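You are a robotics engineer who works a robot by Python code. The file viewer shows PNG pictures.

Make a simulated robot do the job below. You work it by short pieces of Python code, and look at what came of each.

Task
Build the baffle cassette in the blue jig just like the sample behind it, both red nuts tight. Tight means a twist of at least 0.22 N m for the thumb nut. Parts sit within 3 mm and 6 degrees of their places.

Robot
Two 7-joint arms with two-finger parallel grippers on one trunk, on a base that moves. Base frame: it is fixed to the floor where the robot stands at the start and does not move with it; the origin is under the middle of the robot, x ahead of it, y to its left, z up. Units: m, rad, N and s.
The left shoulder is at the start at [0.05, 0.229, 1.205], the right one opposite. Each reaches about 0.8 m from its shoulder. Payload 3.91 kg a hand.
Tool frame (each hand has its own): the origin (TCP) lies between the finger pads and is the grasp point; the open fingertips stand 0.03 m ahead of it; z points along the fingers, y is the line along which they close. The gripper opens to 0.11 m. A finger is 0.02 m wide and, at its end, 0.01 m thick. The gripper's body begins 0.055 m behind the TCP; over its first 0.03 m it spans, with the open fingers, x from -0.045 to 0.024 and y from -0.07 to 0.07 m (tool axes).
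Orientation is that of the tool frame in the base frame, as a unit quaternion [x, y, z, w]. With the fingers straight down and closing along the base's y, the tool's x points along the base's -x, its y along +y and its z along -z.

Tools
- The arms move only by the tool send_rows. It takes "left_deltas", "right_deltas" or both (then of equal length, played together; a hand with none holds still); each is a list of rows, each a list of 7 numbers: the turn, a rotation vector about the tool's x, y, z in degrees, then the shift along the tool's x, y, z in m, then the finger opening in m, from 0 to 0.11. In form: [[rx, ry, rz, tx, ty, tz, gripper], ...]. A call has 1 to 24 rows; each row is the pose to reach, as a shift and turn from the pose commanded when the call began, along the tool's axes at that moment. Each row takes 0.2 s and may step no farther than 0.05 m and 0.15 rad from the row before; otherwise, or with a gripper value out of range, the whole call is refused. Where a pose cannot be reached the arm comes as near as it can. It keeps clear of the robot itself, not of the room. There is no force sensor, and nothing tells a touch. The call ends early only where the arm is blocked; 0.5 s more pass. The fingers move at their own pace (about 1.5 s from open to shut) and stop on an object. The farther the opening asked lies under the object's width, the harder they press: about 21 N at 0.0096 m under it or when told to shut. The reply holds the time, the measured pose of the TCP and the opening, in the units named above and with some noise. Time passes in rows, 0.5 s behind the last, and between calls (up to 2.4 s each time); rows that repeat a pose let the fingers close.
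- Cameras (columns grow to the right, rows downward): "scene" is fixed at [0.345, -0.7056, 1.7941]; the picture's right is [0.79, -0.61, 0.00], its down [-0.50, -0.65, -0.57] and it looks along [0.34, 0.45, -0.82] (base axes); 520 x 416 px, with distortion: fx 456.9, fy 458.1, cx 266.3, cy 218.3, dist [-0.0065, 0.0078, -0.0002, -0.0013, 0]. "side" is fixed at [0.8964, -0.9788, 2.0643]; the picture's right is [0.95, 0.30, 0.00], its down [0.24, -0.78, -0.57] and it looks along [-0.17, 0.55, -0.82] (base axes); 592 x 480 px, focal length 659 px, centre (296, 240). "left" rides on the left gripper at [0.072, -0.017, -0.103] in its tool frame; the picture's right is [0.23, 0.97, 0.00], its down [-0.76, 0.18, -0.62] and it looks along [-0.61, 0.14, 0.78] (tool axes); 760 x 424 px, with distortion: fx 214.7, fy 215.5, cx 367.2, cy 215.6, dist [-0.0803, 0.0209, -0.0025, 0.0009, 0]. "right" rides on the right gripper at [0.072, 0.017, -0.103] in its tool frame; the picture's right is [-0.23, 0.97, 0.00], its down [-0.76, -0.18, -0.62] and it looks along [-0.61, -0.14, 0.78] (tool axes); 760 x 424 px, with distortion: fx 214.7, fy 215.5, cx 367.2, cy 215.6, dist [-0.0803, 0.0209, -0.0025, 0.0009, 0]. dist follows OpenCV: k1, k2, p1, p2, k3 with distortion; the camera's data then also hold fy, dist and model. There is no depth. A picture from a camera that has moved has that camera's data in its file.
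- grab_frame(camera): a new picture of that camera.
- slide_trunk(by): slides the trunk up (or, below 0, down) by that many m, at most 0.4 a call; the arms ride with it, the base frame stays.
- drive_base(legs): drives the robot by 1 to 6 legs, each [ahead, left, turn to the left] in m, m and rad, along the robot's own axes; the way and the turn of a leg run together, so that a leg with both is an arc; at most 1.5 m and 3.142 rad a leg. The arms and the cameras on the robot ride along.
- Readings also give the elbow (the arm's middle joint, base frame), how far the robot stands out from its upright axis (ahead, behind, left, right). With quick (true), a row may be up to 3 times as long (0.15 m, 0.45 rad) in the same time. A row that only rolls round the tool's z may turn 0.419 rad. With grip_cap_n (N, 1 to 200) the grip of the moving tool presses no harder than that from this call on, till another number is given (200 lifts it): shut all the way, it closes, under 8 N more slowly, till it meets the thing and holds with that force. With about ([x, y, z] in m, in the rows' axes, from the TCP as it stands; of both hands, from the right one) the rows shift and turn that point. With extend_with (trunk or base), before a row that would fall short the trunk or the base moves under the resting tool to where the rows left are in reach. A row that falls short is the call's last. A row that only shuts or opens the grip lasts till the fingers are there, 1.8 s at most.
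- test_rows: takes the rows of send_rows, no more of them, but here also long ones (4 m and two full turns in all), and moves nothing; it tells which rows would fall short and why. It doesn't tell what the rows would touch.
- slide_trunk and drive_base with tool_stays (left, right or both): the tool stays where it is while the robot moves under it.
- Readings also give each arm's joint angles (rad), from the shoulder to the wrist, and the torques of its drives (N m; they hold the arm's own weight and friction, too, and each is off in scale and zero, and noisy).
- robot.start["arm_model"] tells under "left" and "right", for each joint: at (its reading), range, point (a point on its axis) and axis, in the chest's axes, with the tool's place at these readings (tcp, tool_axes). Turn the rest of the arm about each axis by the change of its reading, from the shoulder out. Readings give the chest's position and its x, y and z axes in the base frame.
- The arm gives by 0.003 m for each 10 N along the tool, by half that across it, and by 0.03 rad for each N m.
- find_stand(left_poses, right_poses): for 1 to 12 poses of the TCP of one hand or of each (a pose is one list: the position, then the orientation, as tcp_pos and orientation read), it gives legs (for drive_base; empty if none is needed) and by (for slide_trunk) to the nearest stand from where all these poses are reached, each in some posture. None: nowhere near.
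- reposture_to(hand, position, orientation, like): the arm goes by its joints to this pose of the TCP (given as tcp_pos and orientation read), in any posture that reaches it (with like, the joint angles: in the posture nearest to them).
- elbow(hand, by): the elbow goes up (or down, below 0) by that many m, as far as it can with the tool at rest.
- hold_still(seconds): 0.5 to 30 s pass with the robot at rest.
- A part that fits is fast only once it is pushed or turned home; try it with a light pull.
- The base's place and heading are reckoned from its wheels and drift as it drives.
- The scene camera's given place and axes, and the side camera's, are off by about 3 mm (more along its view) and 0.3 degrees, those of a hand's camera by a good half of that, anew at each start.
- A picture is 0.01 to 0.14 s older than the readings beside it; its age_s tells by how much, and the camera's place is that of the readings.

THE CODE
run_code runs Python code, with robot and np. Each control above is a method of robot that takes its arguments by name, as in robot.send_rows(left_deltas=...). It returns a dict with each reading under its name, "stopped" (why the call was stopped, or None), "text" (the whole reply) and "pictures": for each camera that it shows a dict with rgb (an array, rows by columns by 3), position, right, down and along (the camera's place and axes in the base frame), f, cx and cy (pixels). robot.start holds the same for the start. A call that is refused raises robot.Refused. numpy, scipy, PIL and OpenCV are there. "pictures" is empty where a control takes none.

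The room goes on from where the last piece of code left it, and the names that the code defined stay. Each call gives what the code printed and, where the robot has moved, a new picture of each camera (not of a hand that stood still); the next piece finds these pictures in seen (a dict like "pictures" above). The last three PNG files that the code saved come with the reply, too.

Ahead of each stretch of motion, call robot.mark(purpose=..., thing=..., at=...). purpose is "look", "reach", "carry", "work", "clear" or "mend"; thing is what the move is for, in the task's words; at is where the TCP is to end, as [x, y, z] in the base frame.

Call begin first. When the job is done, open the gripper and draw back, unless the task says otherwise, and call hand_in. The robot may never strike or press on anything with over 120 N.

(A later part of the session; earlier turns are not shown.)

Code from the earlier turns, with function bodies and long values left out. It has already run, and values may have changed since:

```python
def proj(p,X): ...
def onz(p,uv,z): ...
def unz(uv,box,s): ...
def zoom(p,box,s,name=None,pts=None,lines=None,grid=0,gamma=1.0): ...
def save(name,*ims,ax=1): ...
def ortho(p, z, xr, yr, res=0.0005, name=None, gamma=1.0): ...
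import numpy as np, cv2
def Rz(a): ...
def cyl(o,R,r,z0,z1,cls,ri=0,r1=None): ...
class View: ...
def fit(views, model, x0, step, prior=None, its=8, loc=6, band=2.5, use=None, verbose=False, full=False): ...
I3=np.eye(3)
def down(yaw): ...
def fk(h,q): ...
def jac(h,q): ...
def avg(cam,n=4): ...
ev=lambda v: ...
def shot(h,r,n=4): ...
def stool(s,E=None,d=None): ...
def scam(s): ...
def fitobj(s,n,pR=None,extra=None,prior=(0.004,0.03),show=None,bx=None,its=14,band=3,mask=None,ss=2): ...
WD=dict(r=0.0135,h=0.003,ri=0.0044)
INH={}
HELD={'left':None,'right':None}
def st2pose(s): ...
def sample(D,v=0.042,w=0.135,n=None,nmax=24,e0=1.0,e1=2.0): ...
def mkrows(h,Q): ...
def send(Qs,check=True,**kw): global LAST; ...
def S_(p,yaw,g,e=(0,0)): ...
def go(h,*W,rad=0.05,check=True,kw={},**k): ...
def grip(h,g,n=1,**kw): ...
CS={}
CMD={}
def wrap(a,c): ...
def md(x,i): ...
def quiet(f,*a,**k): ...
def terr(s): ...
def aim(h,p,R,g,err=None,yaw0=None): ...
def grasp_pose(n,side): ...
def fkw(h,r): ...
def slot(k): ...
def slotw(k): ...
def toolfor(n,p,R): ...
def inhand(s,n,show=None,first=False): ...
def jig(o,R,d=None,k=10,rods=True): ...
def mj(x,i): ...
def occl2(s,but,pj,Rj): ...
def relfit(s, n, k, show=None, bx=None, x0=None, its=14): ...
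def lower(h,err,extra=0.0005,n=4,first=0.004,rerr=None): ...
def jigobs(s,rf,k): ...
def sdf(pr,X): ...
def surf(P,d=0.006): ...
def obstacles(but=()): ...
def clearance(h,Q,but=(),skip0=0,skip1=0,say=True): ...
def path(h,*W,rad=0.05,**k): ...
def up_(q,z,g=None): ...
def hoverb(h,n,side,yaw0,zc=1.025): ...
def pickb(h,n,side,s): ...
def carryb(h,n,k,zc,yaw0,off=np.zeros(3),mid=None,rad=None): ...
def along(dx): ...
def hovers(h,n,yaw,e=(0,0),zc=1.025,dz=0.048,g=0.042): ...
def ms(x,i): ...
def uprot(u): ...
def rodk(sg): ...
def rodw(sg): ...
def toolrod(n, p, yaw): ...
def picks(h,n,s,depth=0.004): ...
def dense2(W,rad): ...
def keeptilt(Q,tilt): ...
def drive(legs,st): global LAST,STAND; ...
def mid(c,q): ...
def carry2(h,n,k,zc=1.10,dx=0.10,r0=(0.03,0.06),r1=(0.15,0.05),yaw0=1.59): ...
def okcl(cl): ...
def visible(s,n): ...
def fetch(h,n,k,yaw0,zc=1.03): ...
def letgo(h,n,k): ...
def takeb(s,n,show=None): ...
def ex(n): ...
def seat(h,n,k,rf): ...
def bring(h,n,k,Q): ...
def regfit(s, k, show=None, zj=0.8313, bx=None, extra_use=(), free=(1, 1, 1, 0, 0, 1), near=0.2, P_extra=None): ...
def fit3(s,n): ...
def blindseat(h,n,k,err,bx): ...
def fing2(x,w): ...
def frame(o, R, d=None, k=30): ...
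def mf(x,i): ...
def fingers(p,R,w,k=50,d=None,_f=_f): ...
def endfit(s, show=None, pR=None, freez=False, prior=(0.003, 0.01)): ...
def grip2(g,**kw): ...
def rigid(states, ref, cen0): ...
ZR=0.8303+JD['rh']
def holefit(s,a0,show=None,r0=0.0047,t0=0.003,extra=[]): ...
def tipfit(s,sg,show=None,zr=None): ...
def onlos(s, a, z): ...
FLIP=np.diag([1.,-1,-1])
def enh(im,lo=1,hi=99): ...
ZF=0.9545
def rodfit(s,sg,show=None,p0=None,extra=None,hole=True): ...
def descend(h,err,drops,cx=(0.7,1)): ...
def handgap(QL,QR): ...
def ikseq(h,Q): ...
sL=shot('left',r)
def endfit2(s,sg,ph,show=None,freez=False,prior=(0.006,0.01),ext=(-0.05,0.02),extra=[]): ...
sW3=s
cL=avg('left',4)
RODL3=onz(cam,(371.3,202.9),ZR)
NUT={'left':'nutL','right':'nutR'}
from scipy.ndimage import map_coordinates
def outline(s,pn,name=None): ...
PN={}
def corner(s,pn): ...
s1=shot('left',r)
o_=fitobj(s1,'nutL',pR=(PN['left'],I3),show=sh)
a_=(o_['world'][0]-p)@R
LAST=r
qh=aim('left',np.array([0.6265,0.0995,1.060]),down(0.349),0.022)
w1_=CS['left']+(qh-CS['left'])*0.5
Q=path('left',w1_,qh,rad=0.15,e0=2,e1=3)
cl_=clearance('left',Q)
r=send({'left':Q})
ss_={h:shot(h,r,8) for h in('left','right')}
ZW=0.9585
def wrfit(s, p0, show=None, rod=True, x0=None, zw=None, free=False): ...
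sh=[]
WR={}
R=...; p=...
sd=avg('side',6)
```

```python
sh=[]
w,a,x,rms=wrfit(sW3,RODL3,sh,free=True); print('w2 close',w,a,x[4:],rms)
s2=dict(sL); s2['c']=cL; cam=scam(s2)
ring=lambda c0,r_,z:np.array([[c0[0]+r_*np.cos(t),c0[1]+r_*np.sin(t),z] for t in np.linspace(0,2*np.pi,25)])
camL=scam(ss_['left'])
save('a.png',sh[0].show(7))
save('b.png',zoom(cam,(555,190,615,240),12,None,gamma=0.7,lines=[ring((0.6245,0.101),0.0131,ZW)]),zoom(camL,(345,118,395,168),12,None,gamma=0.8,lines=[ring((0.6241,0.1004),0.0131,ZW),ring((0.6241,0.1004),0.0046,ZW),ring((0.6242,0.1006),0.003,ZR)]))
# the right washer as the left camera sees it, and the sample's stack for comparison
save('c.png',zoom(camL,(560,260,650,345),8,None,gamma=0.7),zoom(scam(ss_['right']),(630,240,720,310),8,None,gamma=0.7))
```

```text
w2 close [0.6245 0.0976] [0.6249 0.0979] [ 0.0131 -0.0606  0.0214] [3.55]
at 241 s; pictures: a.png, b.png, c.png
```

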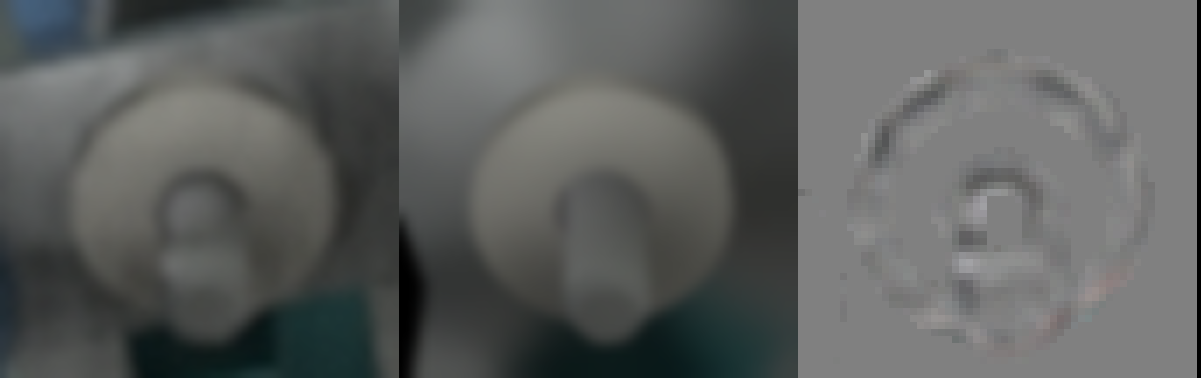

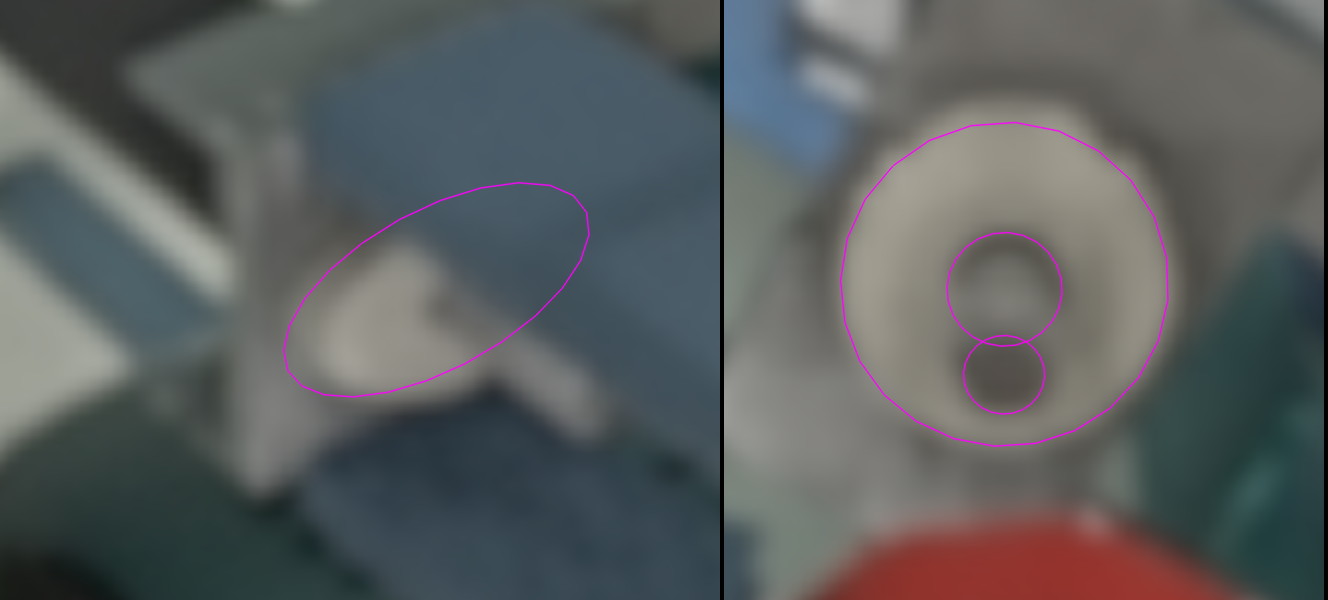

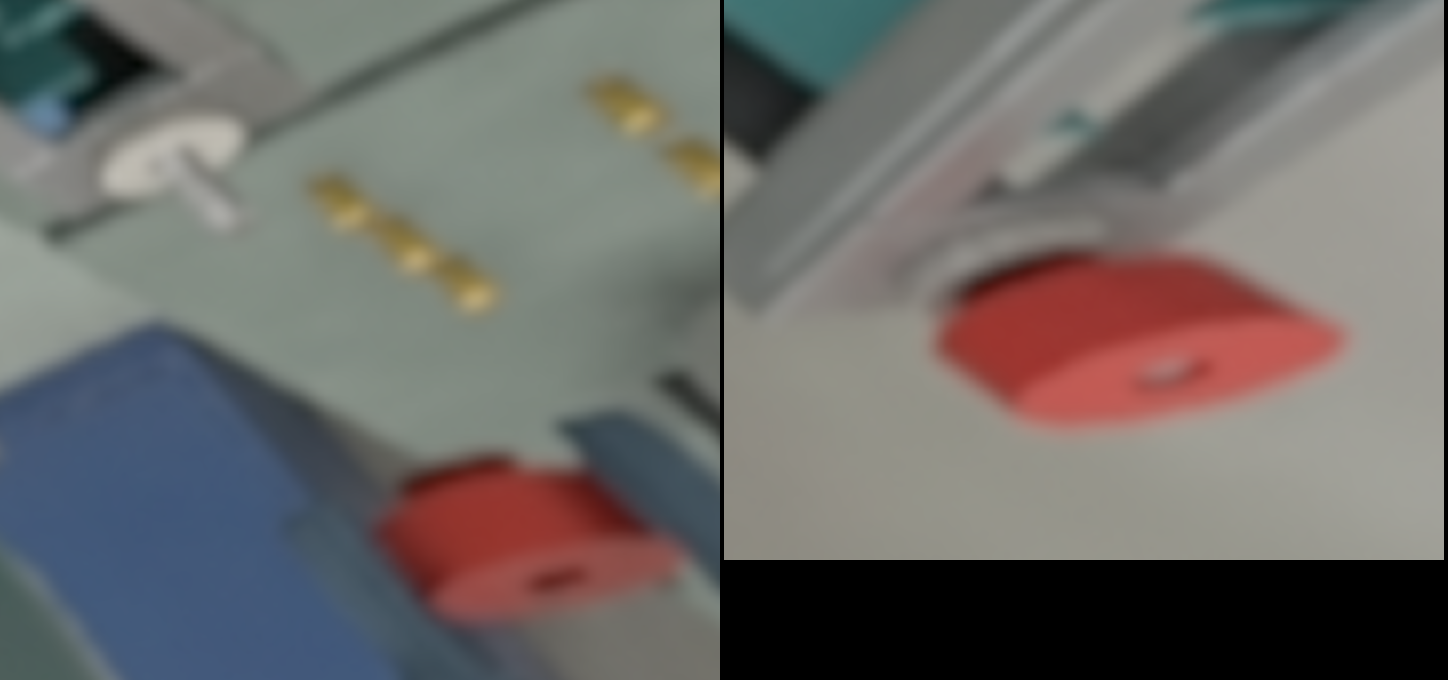

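```python
ROD={'left':np.array([0.6243,0.1007]),'right':np.array([0.6358,-0.3314])}; SG_={'left':1,'right':-1}
def nutbot(s):
    p,R=stool(s); ai,bi=INH[NUT[s['h']]]; return p+R@(ai+bi@[0,0,-0.018])
def framefit(s,show=None):
    h=s['h']; p,R=stool(s); ex=[cyl(np.r_[ROD[h],0],I3,0.0152,ZF,ZW+0.0005,[-1]*3)]
    if s['held']: a,b=INH[s['held']]; ex+=[cyl(p+R@a,R@b,0.0185,-0.0115,0,[-1]*3)]
    return endfit2(s,SG_[h],np.r_[ROD[h],ZF],show,extra=ex,ext=(-0.06,0.02))
sh=[]; FH0={h:framefit(ss_[h],sh) for h in ss_}; ssH=ss_
Qs={}
for h in ss_:
    nb=nutbot(ss_[h]); e=nb[:2]-ROD[h]; d_=nb[2]-ZR-0.004; print(h,e,d_)
    Qs[h]=descend(h,e,d_*np.array([0.25,0.6,0.87,1.0]),cx=(0.6,1))
robot.mark(purpose='carry',thing='both red nuts',at=[0.635,-0.332,1.002])
r=send(Qs)
ss_={h:shot(h,r,8) for h in('left','right')}
FH1={h:framefit(ss_[h],sh) for h in ss_}
for h in ss_:
    s=ss_[h]; rod=ROD[h]+(FH1[h]-FH0[h])[:2]; print(h,'frame drift',np.round((FH1[h]-FH0[h])*1000,2),'nut - rod',np.round((nutbot(s)-np.r_[rod,ZR])*1000,2),terr(s))
save('a.png',*[zoom(ss_[h]['c'],(315,115,425,225),6,None,gamma=0.8) for h in ss_])
save('b.png',*[v_.show(3) for v_ in sh],ax=0)
```

```text
hole [0.6243 0.1053 0.9545] moved [0.  4.6 0.  0.  0.  7.3] rms [8.47]
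 hole [ 0.6364 -0.3304  0.9545] moved [0.6 1.  0.  0.  0.  2.7] rms [6.25]
left [-0.0028 -0.0021] 0.0457036590362454
right [-0.0013 -0.0013] 0.04464241584764417
left t 241.8 n 4 at [0.6265 0.0995 1.0153] err mm [-3.2 -1.7  1. ] mrad [0. 0. 2.] w 0.032 q [1.93, 0.654, -1.936, 2.403, -1.477, 1.271, 2.032] tq [9.57, 0.35, 4.78, -0.21, -0.08, 0.06, 0.07] chest z 1.2075
right t 241.8 n 4 at [ 0.636  -0.3326  1.0149] err mm [-0.5 -1.6 -0.5] mrad [4. 1. 1.] w 0.0323 q [1.89, 1.522, -1.904, 2.414, -1.569, 1.548, -0.702] tq [5.39, -2.19, 4.62, 0.37, -0.03, -0.16, -0.29] chest z 1.2075
 hole [0.6237 0.1015 0.9545] moved [-0.6  0.8  0.   0.   0.   6.2] rms [4.76]
 hole [ 0.6359 -0.3314  0.9545] moved [0.1 0.  0.  0.  0.  3. ] rms [5.45]
left frame drift [-0.64 -3.77  0.  ] nut - rod [0.19 4.53 3.11] (array([-0.0049,  0.0002, -0.0001]), array([-0.0002,  0.001 ,  0.0021]))
right frame drift [-0.53 -1.01  0.  ] nut - rod [-0.17 -0.    4.72] (array([-0.0003, -0.0016,  0.0008]), array([ 0.0036, -0.0004,  0.0017]))
at 242 s; pictures: scene, right, left, side, a.png, b.png
```

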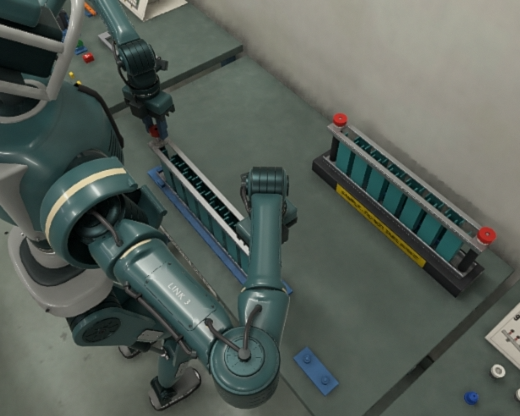

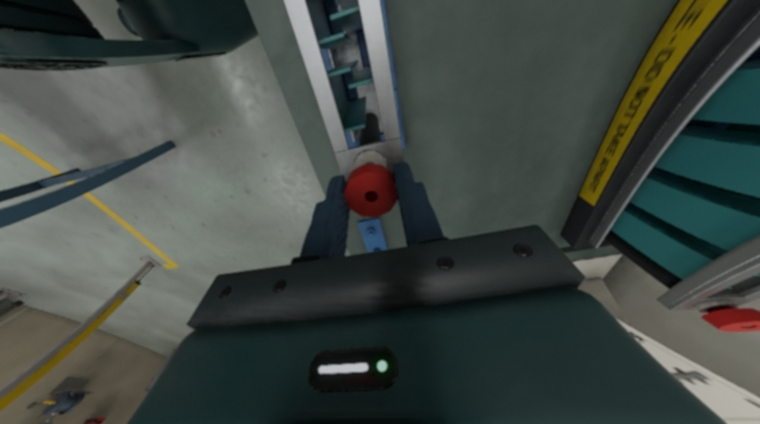

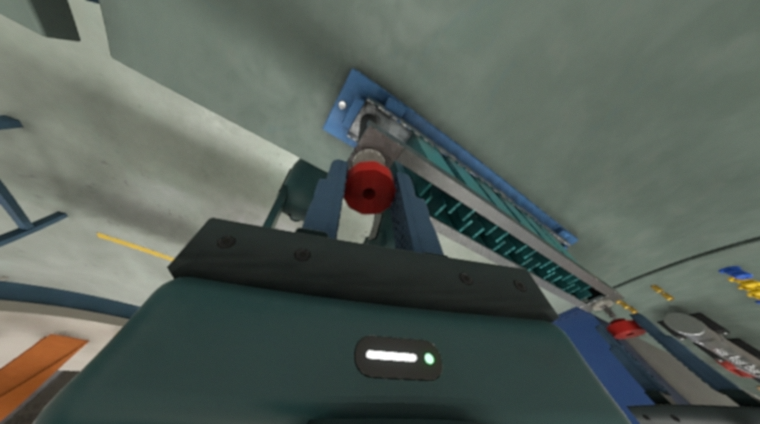

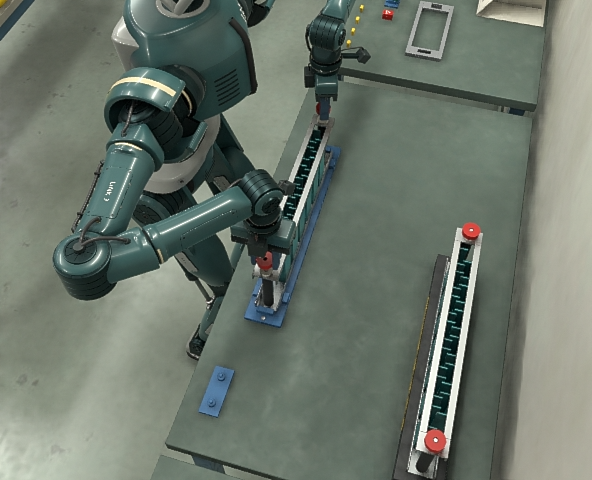

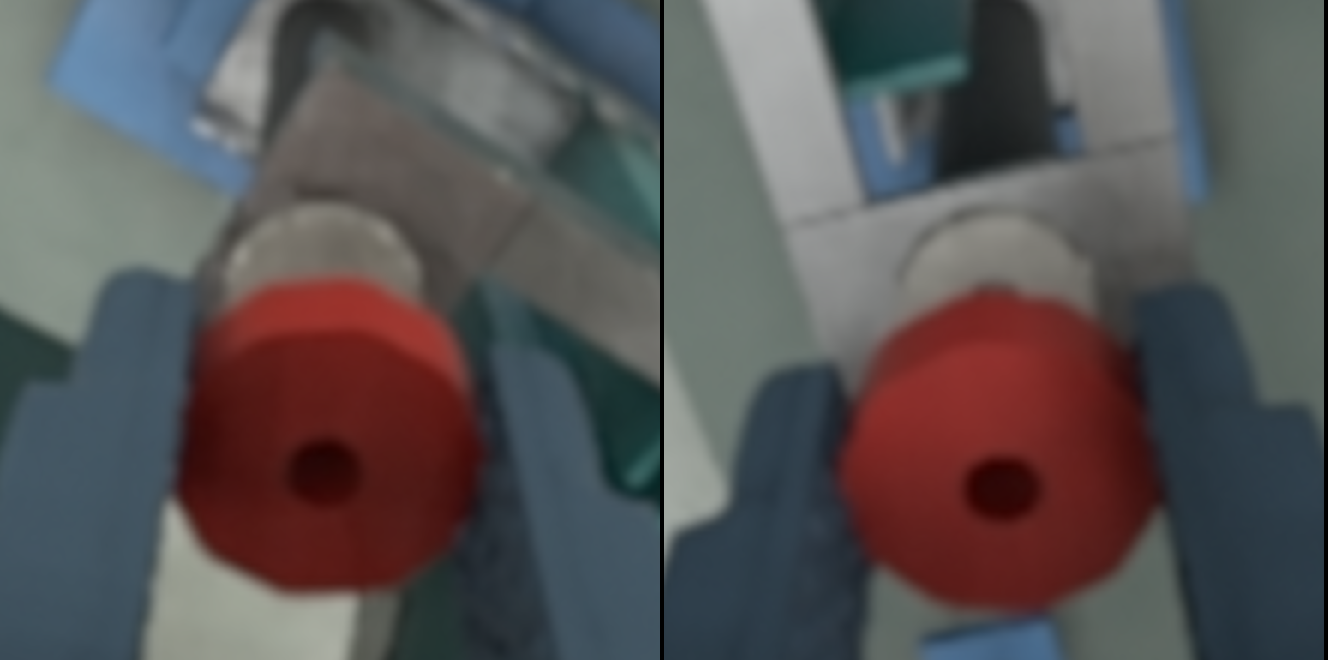

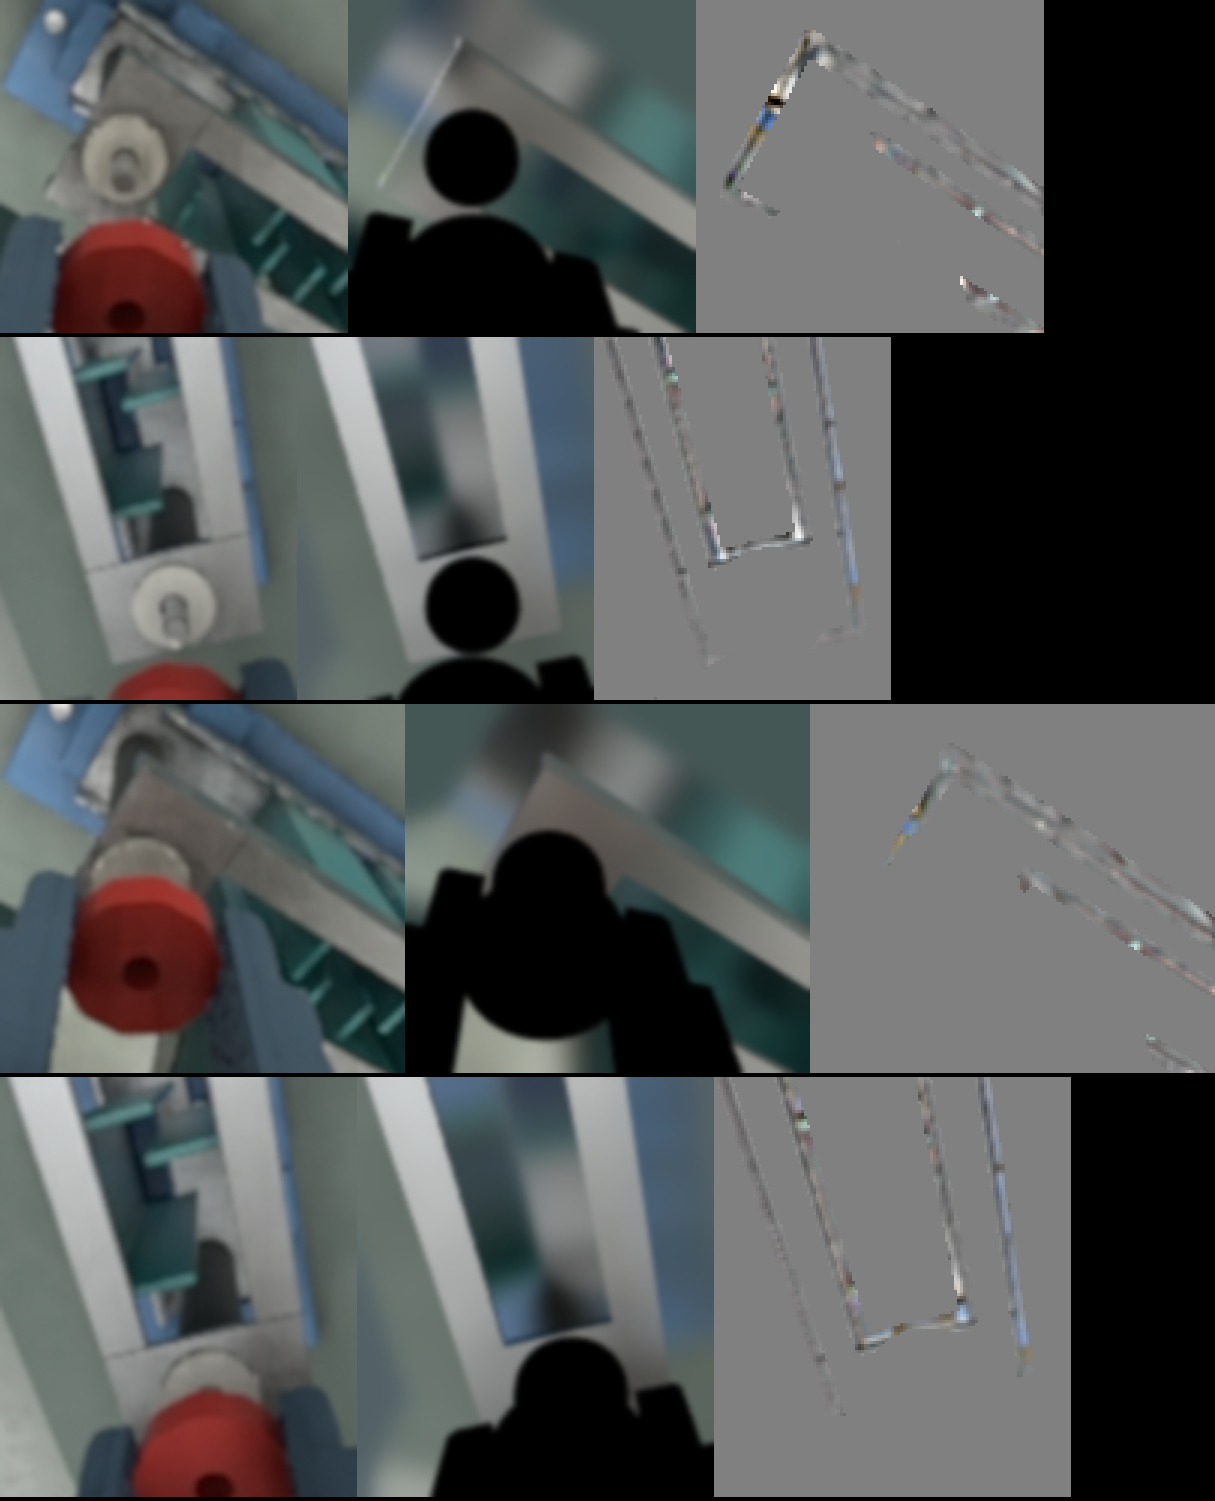

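```python
def orthoR(s,z,c0,half=0.035,res=0.0001,g=0.8):
    im=ortho(scam(s),z,(c0[0]-half,c0[0]+half),(c0[1]-half,c0[1]+half),res,gamma=g); n=im.shape[0]//2
    return im
ims=[]
for s in(ssH['left'],ss_['left']):
    im=enh(orthoR(s,ZW,ROD['left']),2,99.5); n=im.shape[0]//2
    cv2.circle(im,(n,n),131,(255,0,255),1); cv2.circle(im,(n,n),2,(255,0,255),-1); ims.append(im)
save('a.png',*ims)
# the seam line across the rail, in the frame's plane
for h in('left','right'):
  for s in(ssH[h],ss_[h]):
    cam=scam(s); im=cam['f32'].mean(2); pr=[]; ys=np.arange(-0.022,-0.010,0.00005)*SG_[h]; xs=np.arange(0.017,0.0245,0.0005)
    X=np.r_[ROD[h],ZF]+np.stack([np.outer(xs,np.ones_like(ys)),np.outer(np.ones_like(xs),ys),np.zeros((len(xs),len(ys)))],-1)@Rz(0.025).T; u=proj(cam,X)
    P=map_coordinates(im,[u[...,1],u[...,0]],order=3).mean(0); P=P-np.polyval(np.polyfit(ys,P,1),ys); print(h,'seam at',round(ys[P.argmin()]*1000,2),round(P.min(),1))
for h in ss_: print(h,nutbot(ss_[h]))
```

```text
left seam at -16.15 -7.8
left seam at -15.45 -6.9
right seam at 16.5 -12.1
right seam at 15.6 -10.1
left [0.6238 0.1015 0.9803]
right [ 0.6351 -0.3324  0.9819]
at 242 s; pictures: a.png
```

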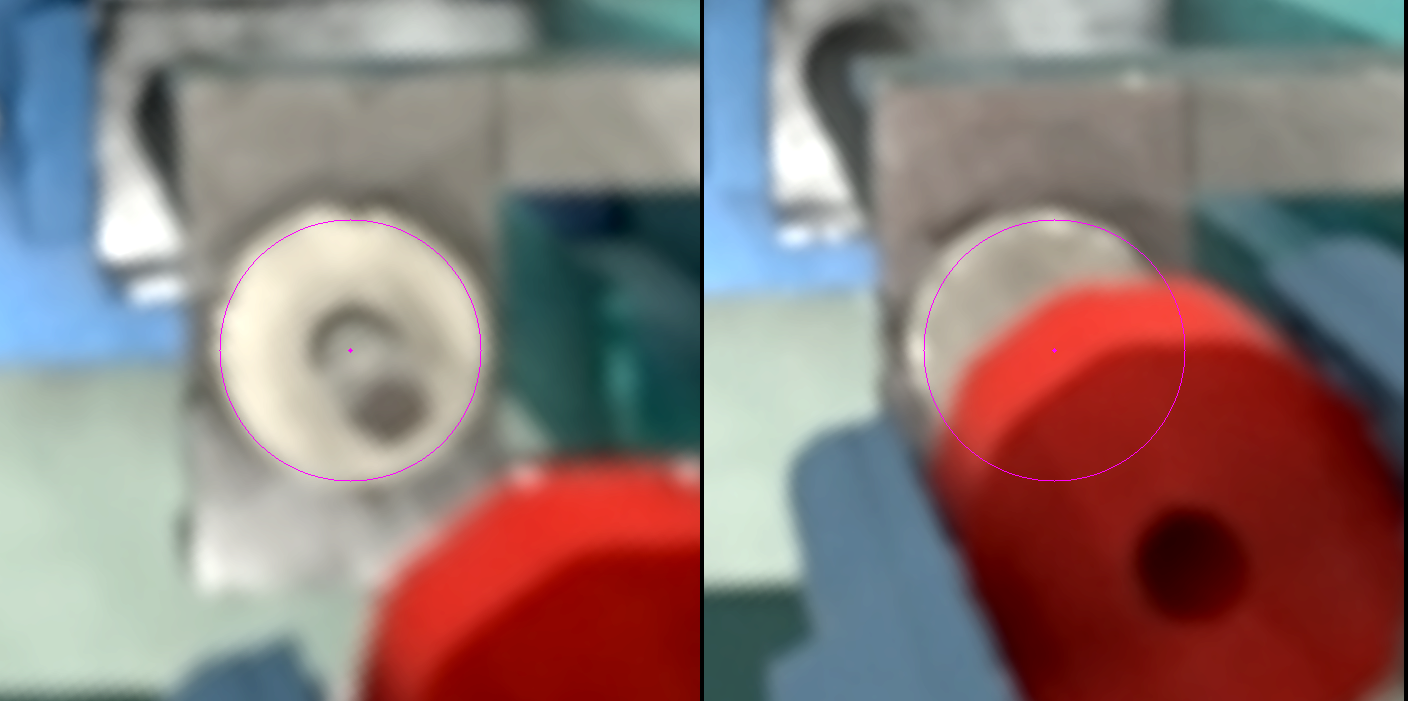

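```python
def force(h,r,r0):
    # rough wrench on the tool from the change of joint torques (base axes)
    q=np.array(r[h+'_joint angles']); J=jac(h,q); dt=np.array(r[h+'_joint torques'])-np.array(r0[h+'_joint torques'])
    W=1/np.array([.5,.6,.4,.3,.1,.1,.05]); return -np.linalg.lstsq((J[:3].T)*W[:,None],dt*W,rcond=None)[0]
r0=LAST; ssC=ss_
Qs={h:descend(h,np.zeros(2),(nutbot(ss_[h])[2]-ZR+0.004)*np.array([0.35,0.7,1.0])) for h in ss_}
r=send(Qs)
ss_={h:shot(h,r,8) for h in('left','right')}
for h in ss_:
    s=ss_[h]; print(h,'nut bottom',nutbot(s),'terr',np.round(terr(s)[0]*1000,1),'before',np.round(terr(ssC[h])[0]*1000,1),'F',np.round(force(h,r,r0),1))
save('a.png',*[zoom(ss_[h]['c'],(315,125,425,235),6,None,gamma=0.6) for h in ss_])
save('b.png',zoom(ss_['left']['c'],(570,280,660,355),9,None,gamma=0.7))
```

```text
left t 242.7 n 3 at [0.6268 0.1005 1.0081] err mm [-2.9 -0.7  0.9] mrad [0. 0. 2.] w 0.032 q [1.916, 0.651, -1.946, 2.403, -1.499, 1.262, 2.039] tq [9.21, -0.41, 4.6, -0.57, -0.16, 0.01, 0.08] chest z 1.2075
right t 242.7 n 3 at [ 0.6354 -0.3315  1.0072] err mm [-1.1 -0.5  0.6] mrad [4. 1. 1.] w 0.0323 q [1.866, 1.52, -1.918, 2.412, -1.597, 1.524, -0.7] tq [5.37, -2.86, 4.28, 0.62, 0.0, -0.15, -0.25] chest z 1.2075
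left nut bottom [0.6245 0.1012 0.9742] terr [-4.3 -0.1  1. ] before [-4.9  0.2 -0.1] F [-0.6  0.4  1.7]
right nut bottom [ 0.6347 -0.3327  0.974 ] terr [-0.7 -1.8  1.7] before [-0.3 -1.6  0.8] F [ 0.2 -0.2  0.6]
at 243 s; pictures: scene, right, left, side, a.png, b.png
```

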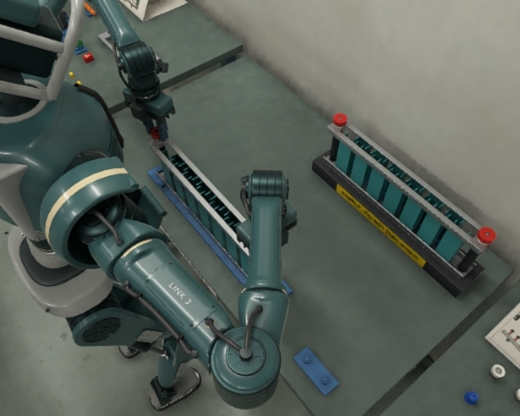

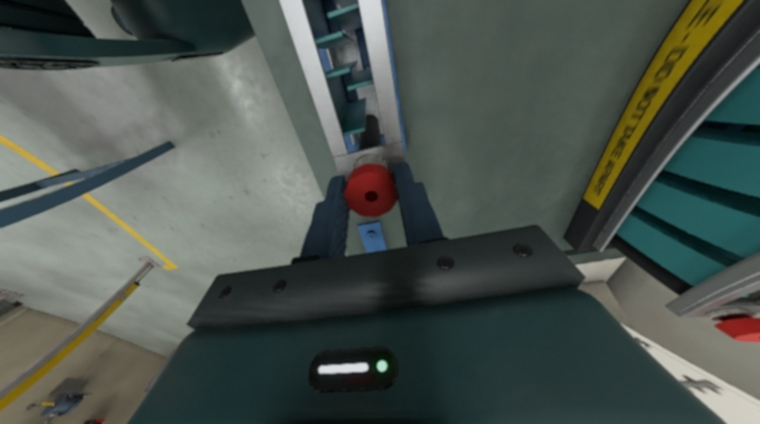

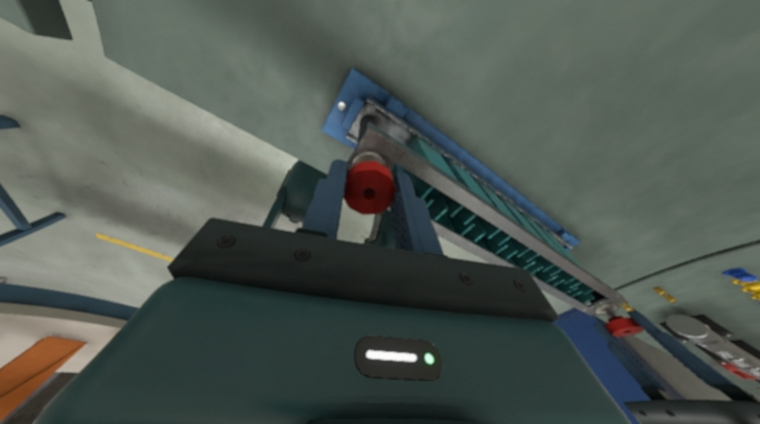

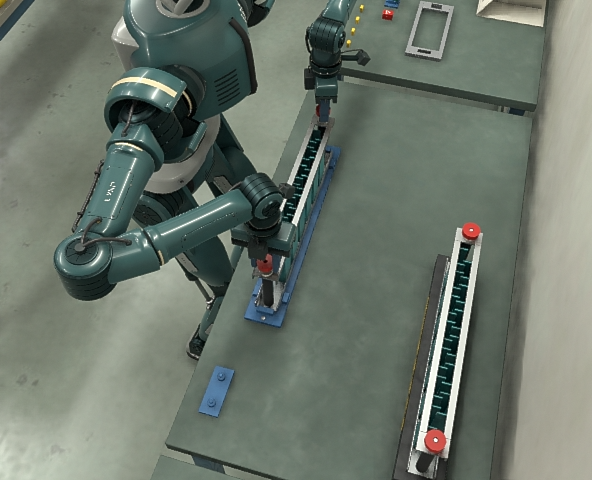

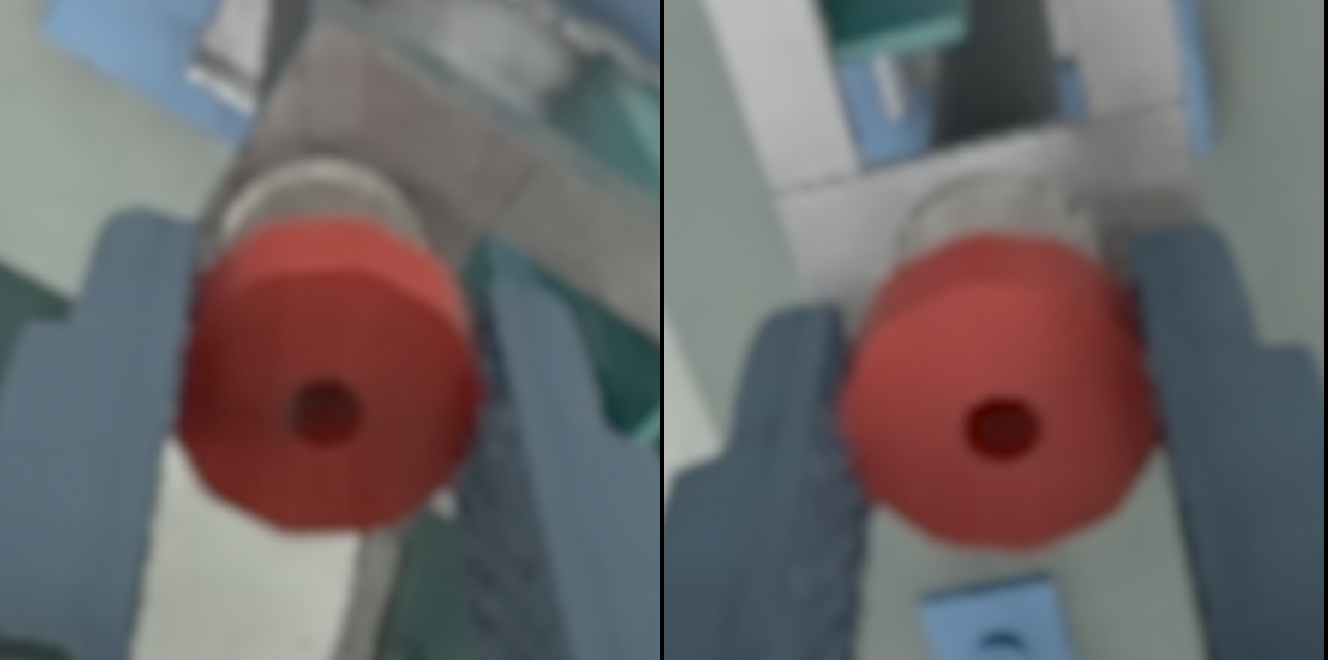

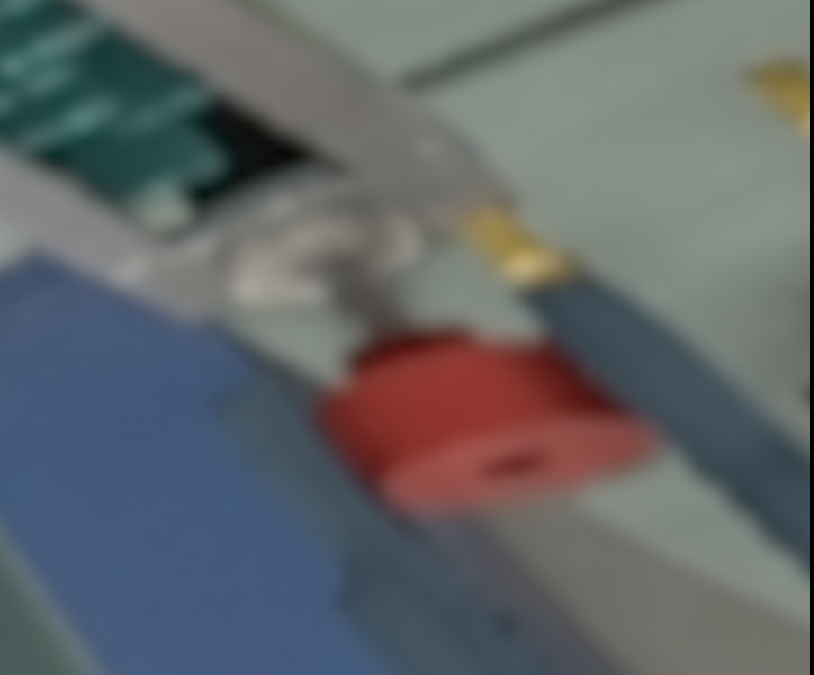

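```python
ssD=ss_; r1=r
Qs={h:descend(h,np.zeros(2),[0.002,0.004]) for h in ss_}
r=send(Qs)
ss_={h:shot(h,r,8) for h in('left','right')}
for h in ss_:
    s=ss_[h]; print(h,'nut bottom',nutbot(s),'terr',np.round(terr(s)[0]*1000,1),'F',np.round(force(h,r,r0),1))
    q0,q1=ssD[h]['r'][h+'_joint angles'],r[h+'_joint angles']; print('  fk change',np.round((fk(h,q1)[0]-fk(h,q0)[0])*1000,1))
save('a.png',*[zoom(ss_[h]['c'],(315,125,425,235),6,None,gamma=0.6) for h in ss_])
save('b.png',zoom(ssD['left']['c'],(570,280,660,355),8,None,gamma=0.7),zoom(ss_['left']['c'],(570,280,660,355),8,None,gamma=0.7))
```

```text
left t 243.6 n 2 at [0.6271 0.1006 1.0034] err mm [-2.6 -0.6  0.2] mrad [-0.  2.  5.] w 0.032 q [1.906, 0.651, -1.957, 2.402, -1.515, 1.257, 2.039] tq [9.34, -0.42, 4.79, -0.46, -0.23, 0.21, 0.1] chest z 1.2075
right t 243.6 n 2 at [ 0.6357 -0.3318  1.0022] err mm [-0.8 -0.8 -0.4] mrad [4. 1. 1.] w 0.0323 q [1.857, 1.52, -1.923, 2.412, -1.609, 1.511, -0.702] tq [5.06, -2.54, 4.63, 0.72, 0.01, -0.05, -0.22] chest z 1.2075
left nut bottom [0.6243 0.1011 0.9703] terr [-4.5 -0.2  1.1] F [-0.8 -0.5  0.8]
  fk change [ 0.1  1.  -4.8]
right nut bottom [ 0.635  -0.333   0.9689] terr [-0.4 -2.2  0.6] F [ 0.7  0.1 -0.1]
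  fk change [ 0.5  0.4 -3.3]
at 244 s; pictures: scene, right, left, side, a.png, b.png
```

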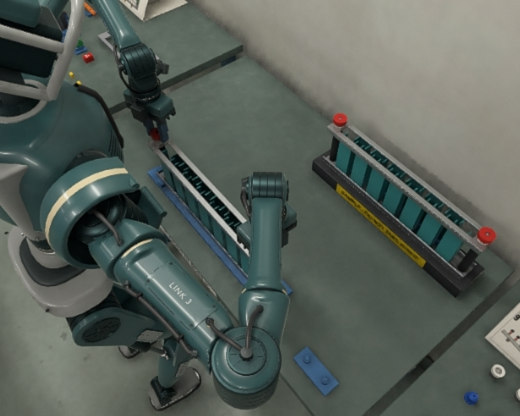

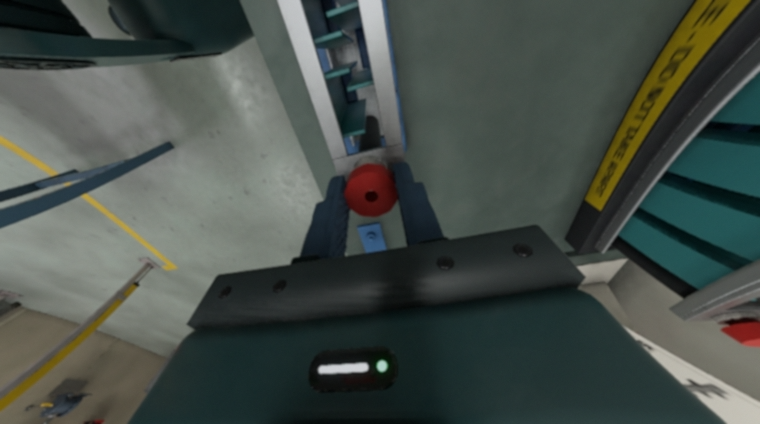

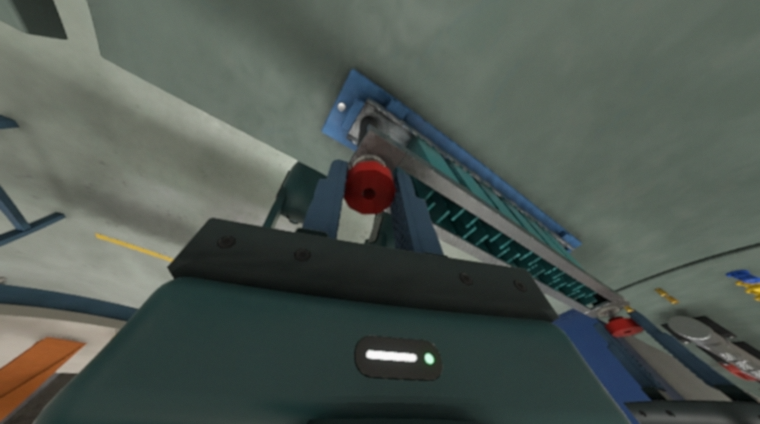

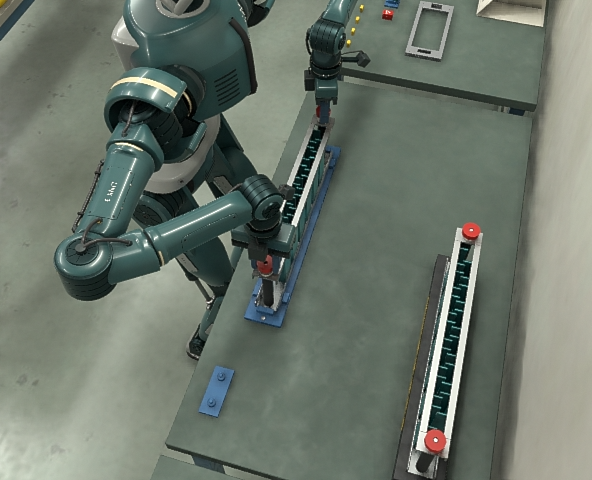

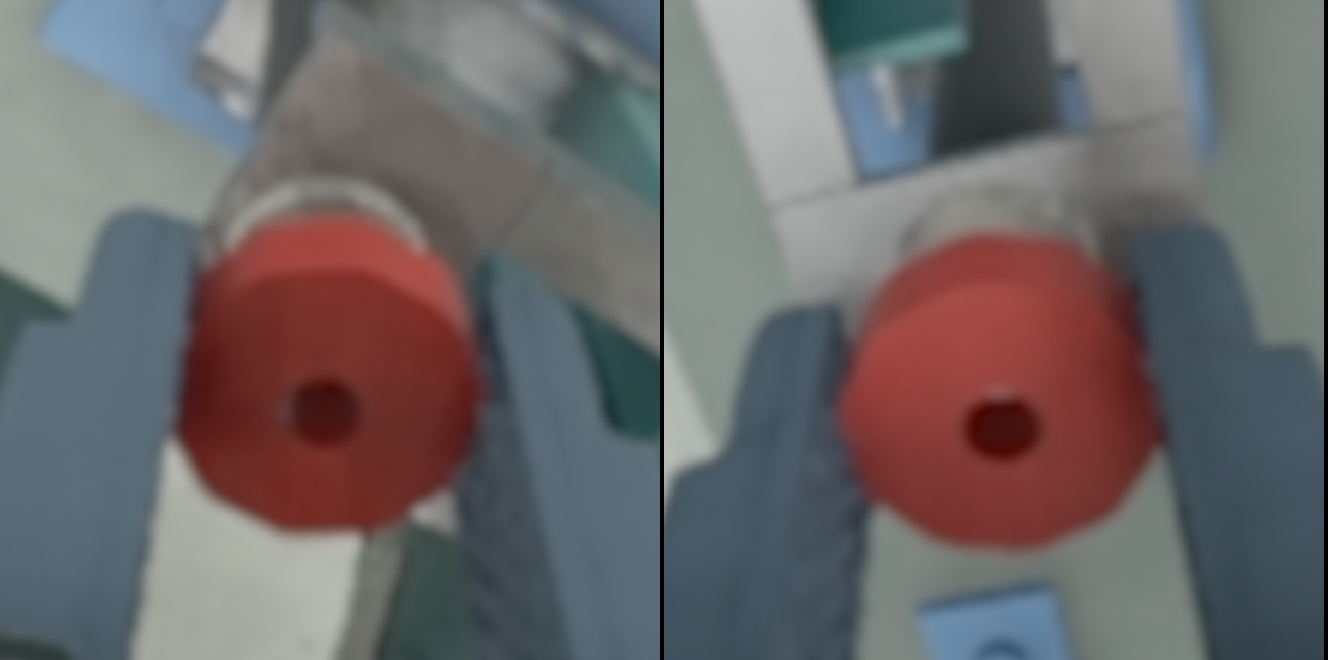

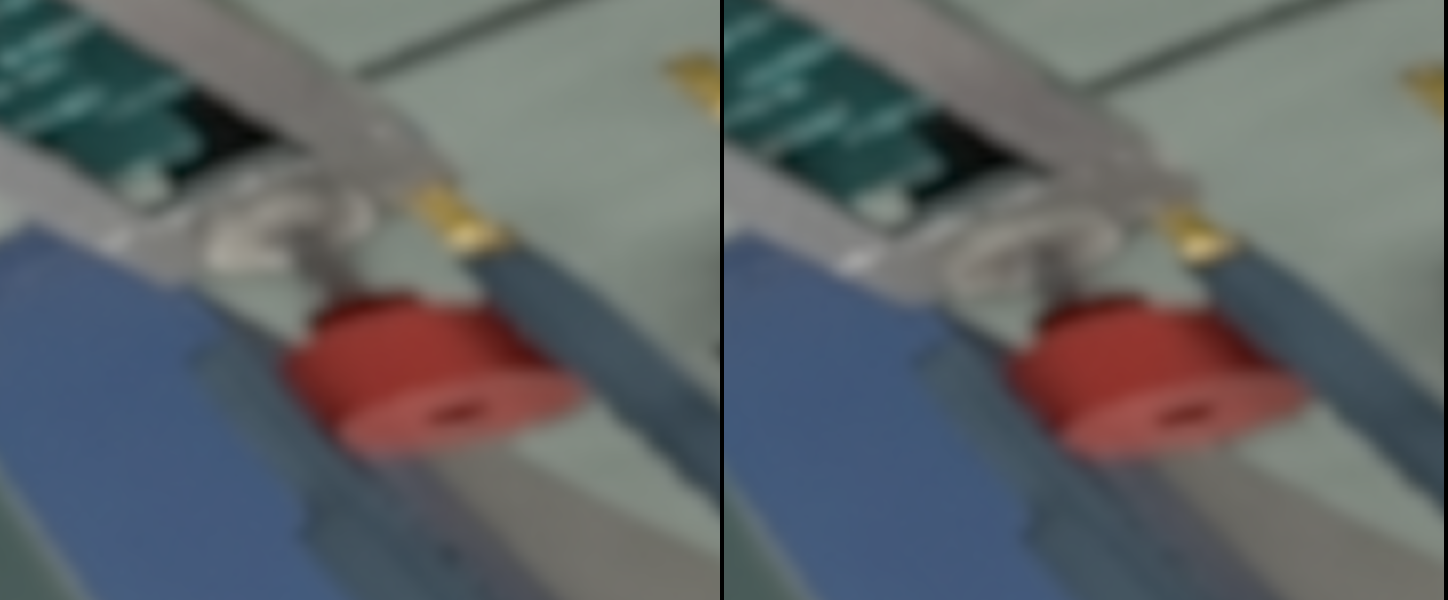

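```python
ssE=ss_
Qs={h:descend(h,np.zeros(2),[0.0025,0.0055 if h=='left' else 0.005]) for h in ss_}
r=send(Qs)
ss_={h:shot(h,r,8) for h in('left','right')}
for h in ss_:
    s=ss_[h]; print(h,'nut bottom',nutbot(s),'terr',np.round(terr(s)[0]*1000,1),'F',np.round(force(h,r,r0),1))
    q0,q1=ssE[h]['r'][h+'_joint angles'],r[h+'_joint angles']; print('  fk change',np.round((fk(h,q1)[0]-fk(h,q0)[0])*1000,1))
save('a.png',*[zoom(ss_[h]['c'],(315,125,425,235),6,None,gamma=0.6) for h in ss_])
save('b.png',zoom(ssE['left']['c'],(570,280,660,355),8,None,gamma=0.7),zoom(ss_['left']['c'],(570,280,660,355),8,None,gamma=0.7))
```

```text
left t 244.3 n 2 at [0.6265 0.1003 0.9985] err mm [-3.2 -0.9  0.8] mrad [-1.  4.  5.] w 0.032 q [1.913, 0.642, -1.979, 2.402, -1.527, 1.237, 2.046] tq [9.51, -0.11, 4.75, -0.45, -0.36, 0.38, 0.08] chest z 1.2064
right t 244.3 n 2 at [ 0.6353 -0.3317  0.9977] err mm [-1.2 -0.7  0.1] mrad [4. 1. 1.] w 0.0323 q [1.848, 1.518, -1.93, 2.41, -1.62, 1.501, -0.7] tq [4.67, -1.64, 4.15, 0.35, -0.04, -0.07, -0.29] chest z 1.2064
left nut bottom [0.6254 0.1006 0.9649] terr [-3.4 -0.7  1.1] F [-1.4 -1.3  0.5]
  fk change [ 0.1 -0.6 -3.7]
right nut bottom [ 0.6353 -0.3327  0.9644] terr [-0.1 -1.9  1.1] F [0.3 0.4 2.2]
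  fk change [ 0.1 -0.  -3.8]
at 244 s; pictures: scene, right, left, side, a.png, b.png
```

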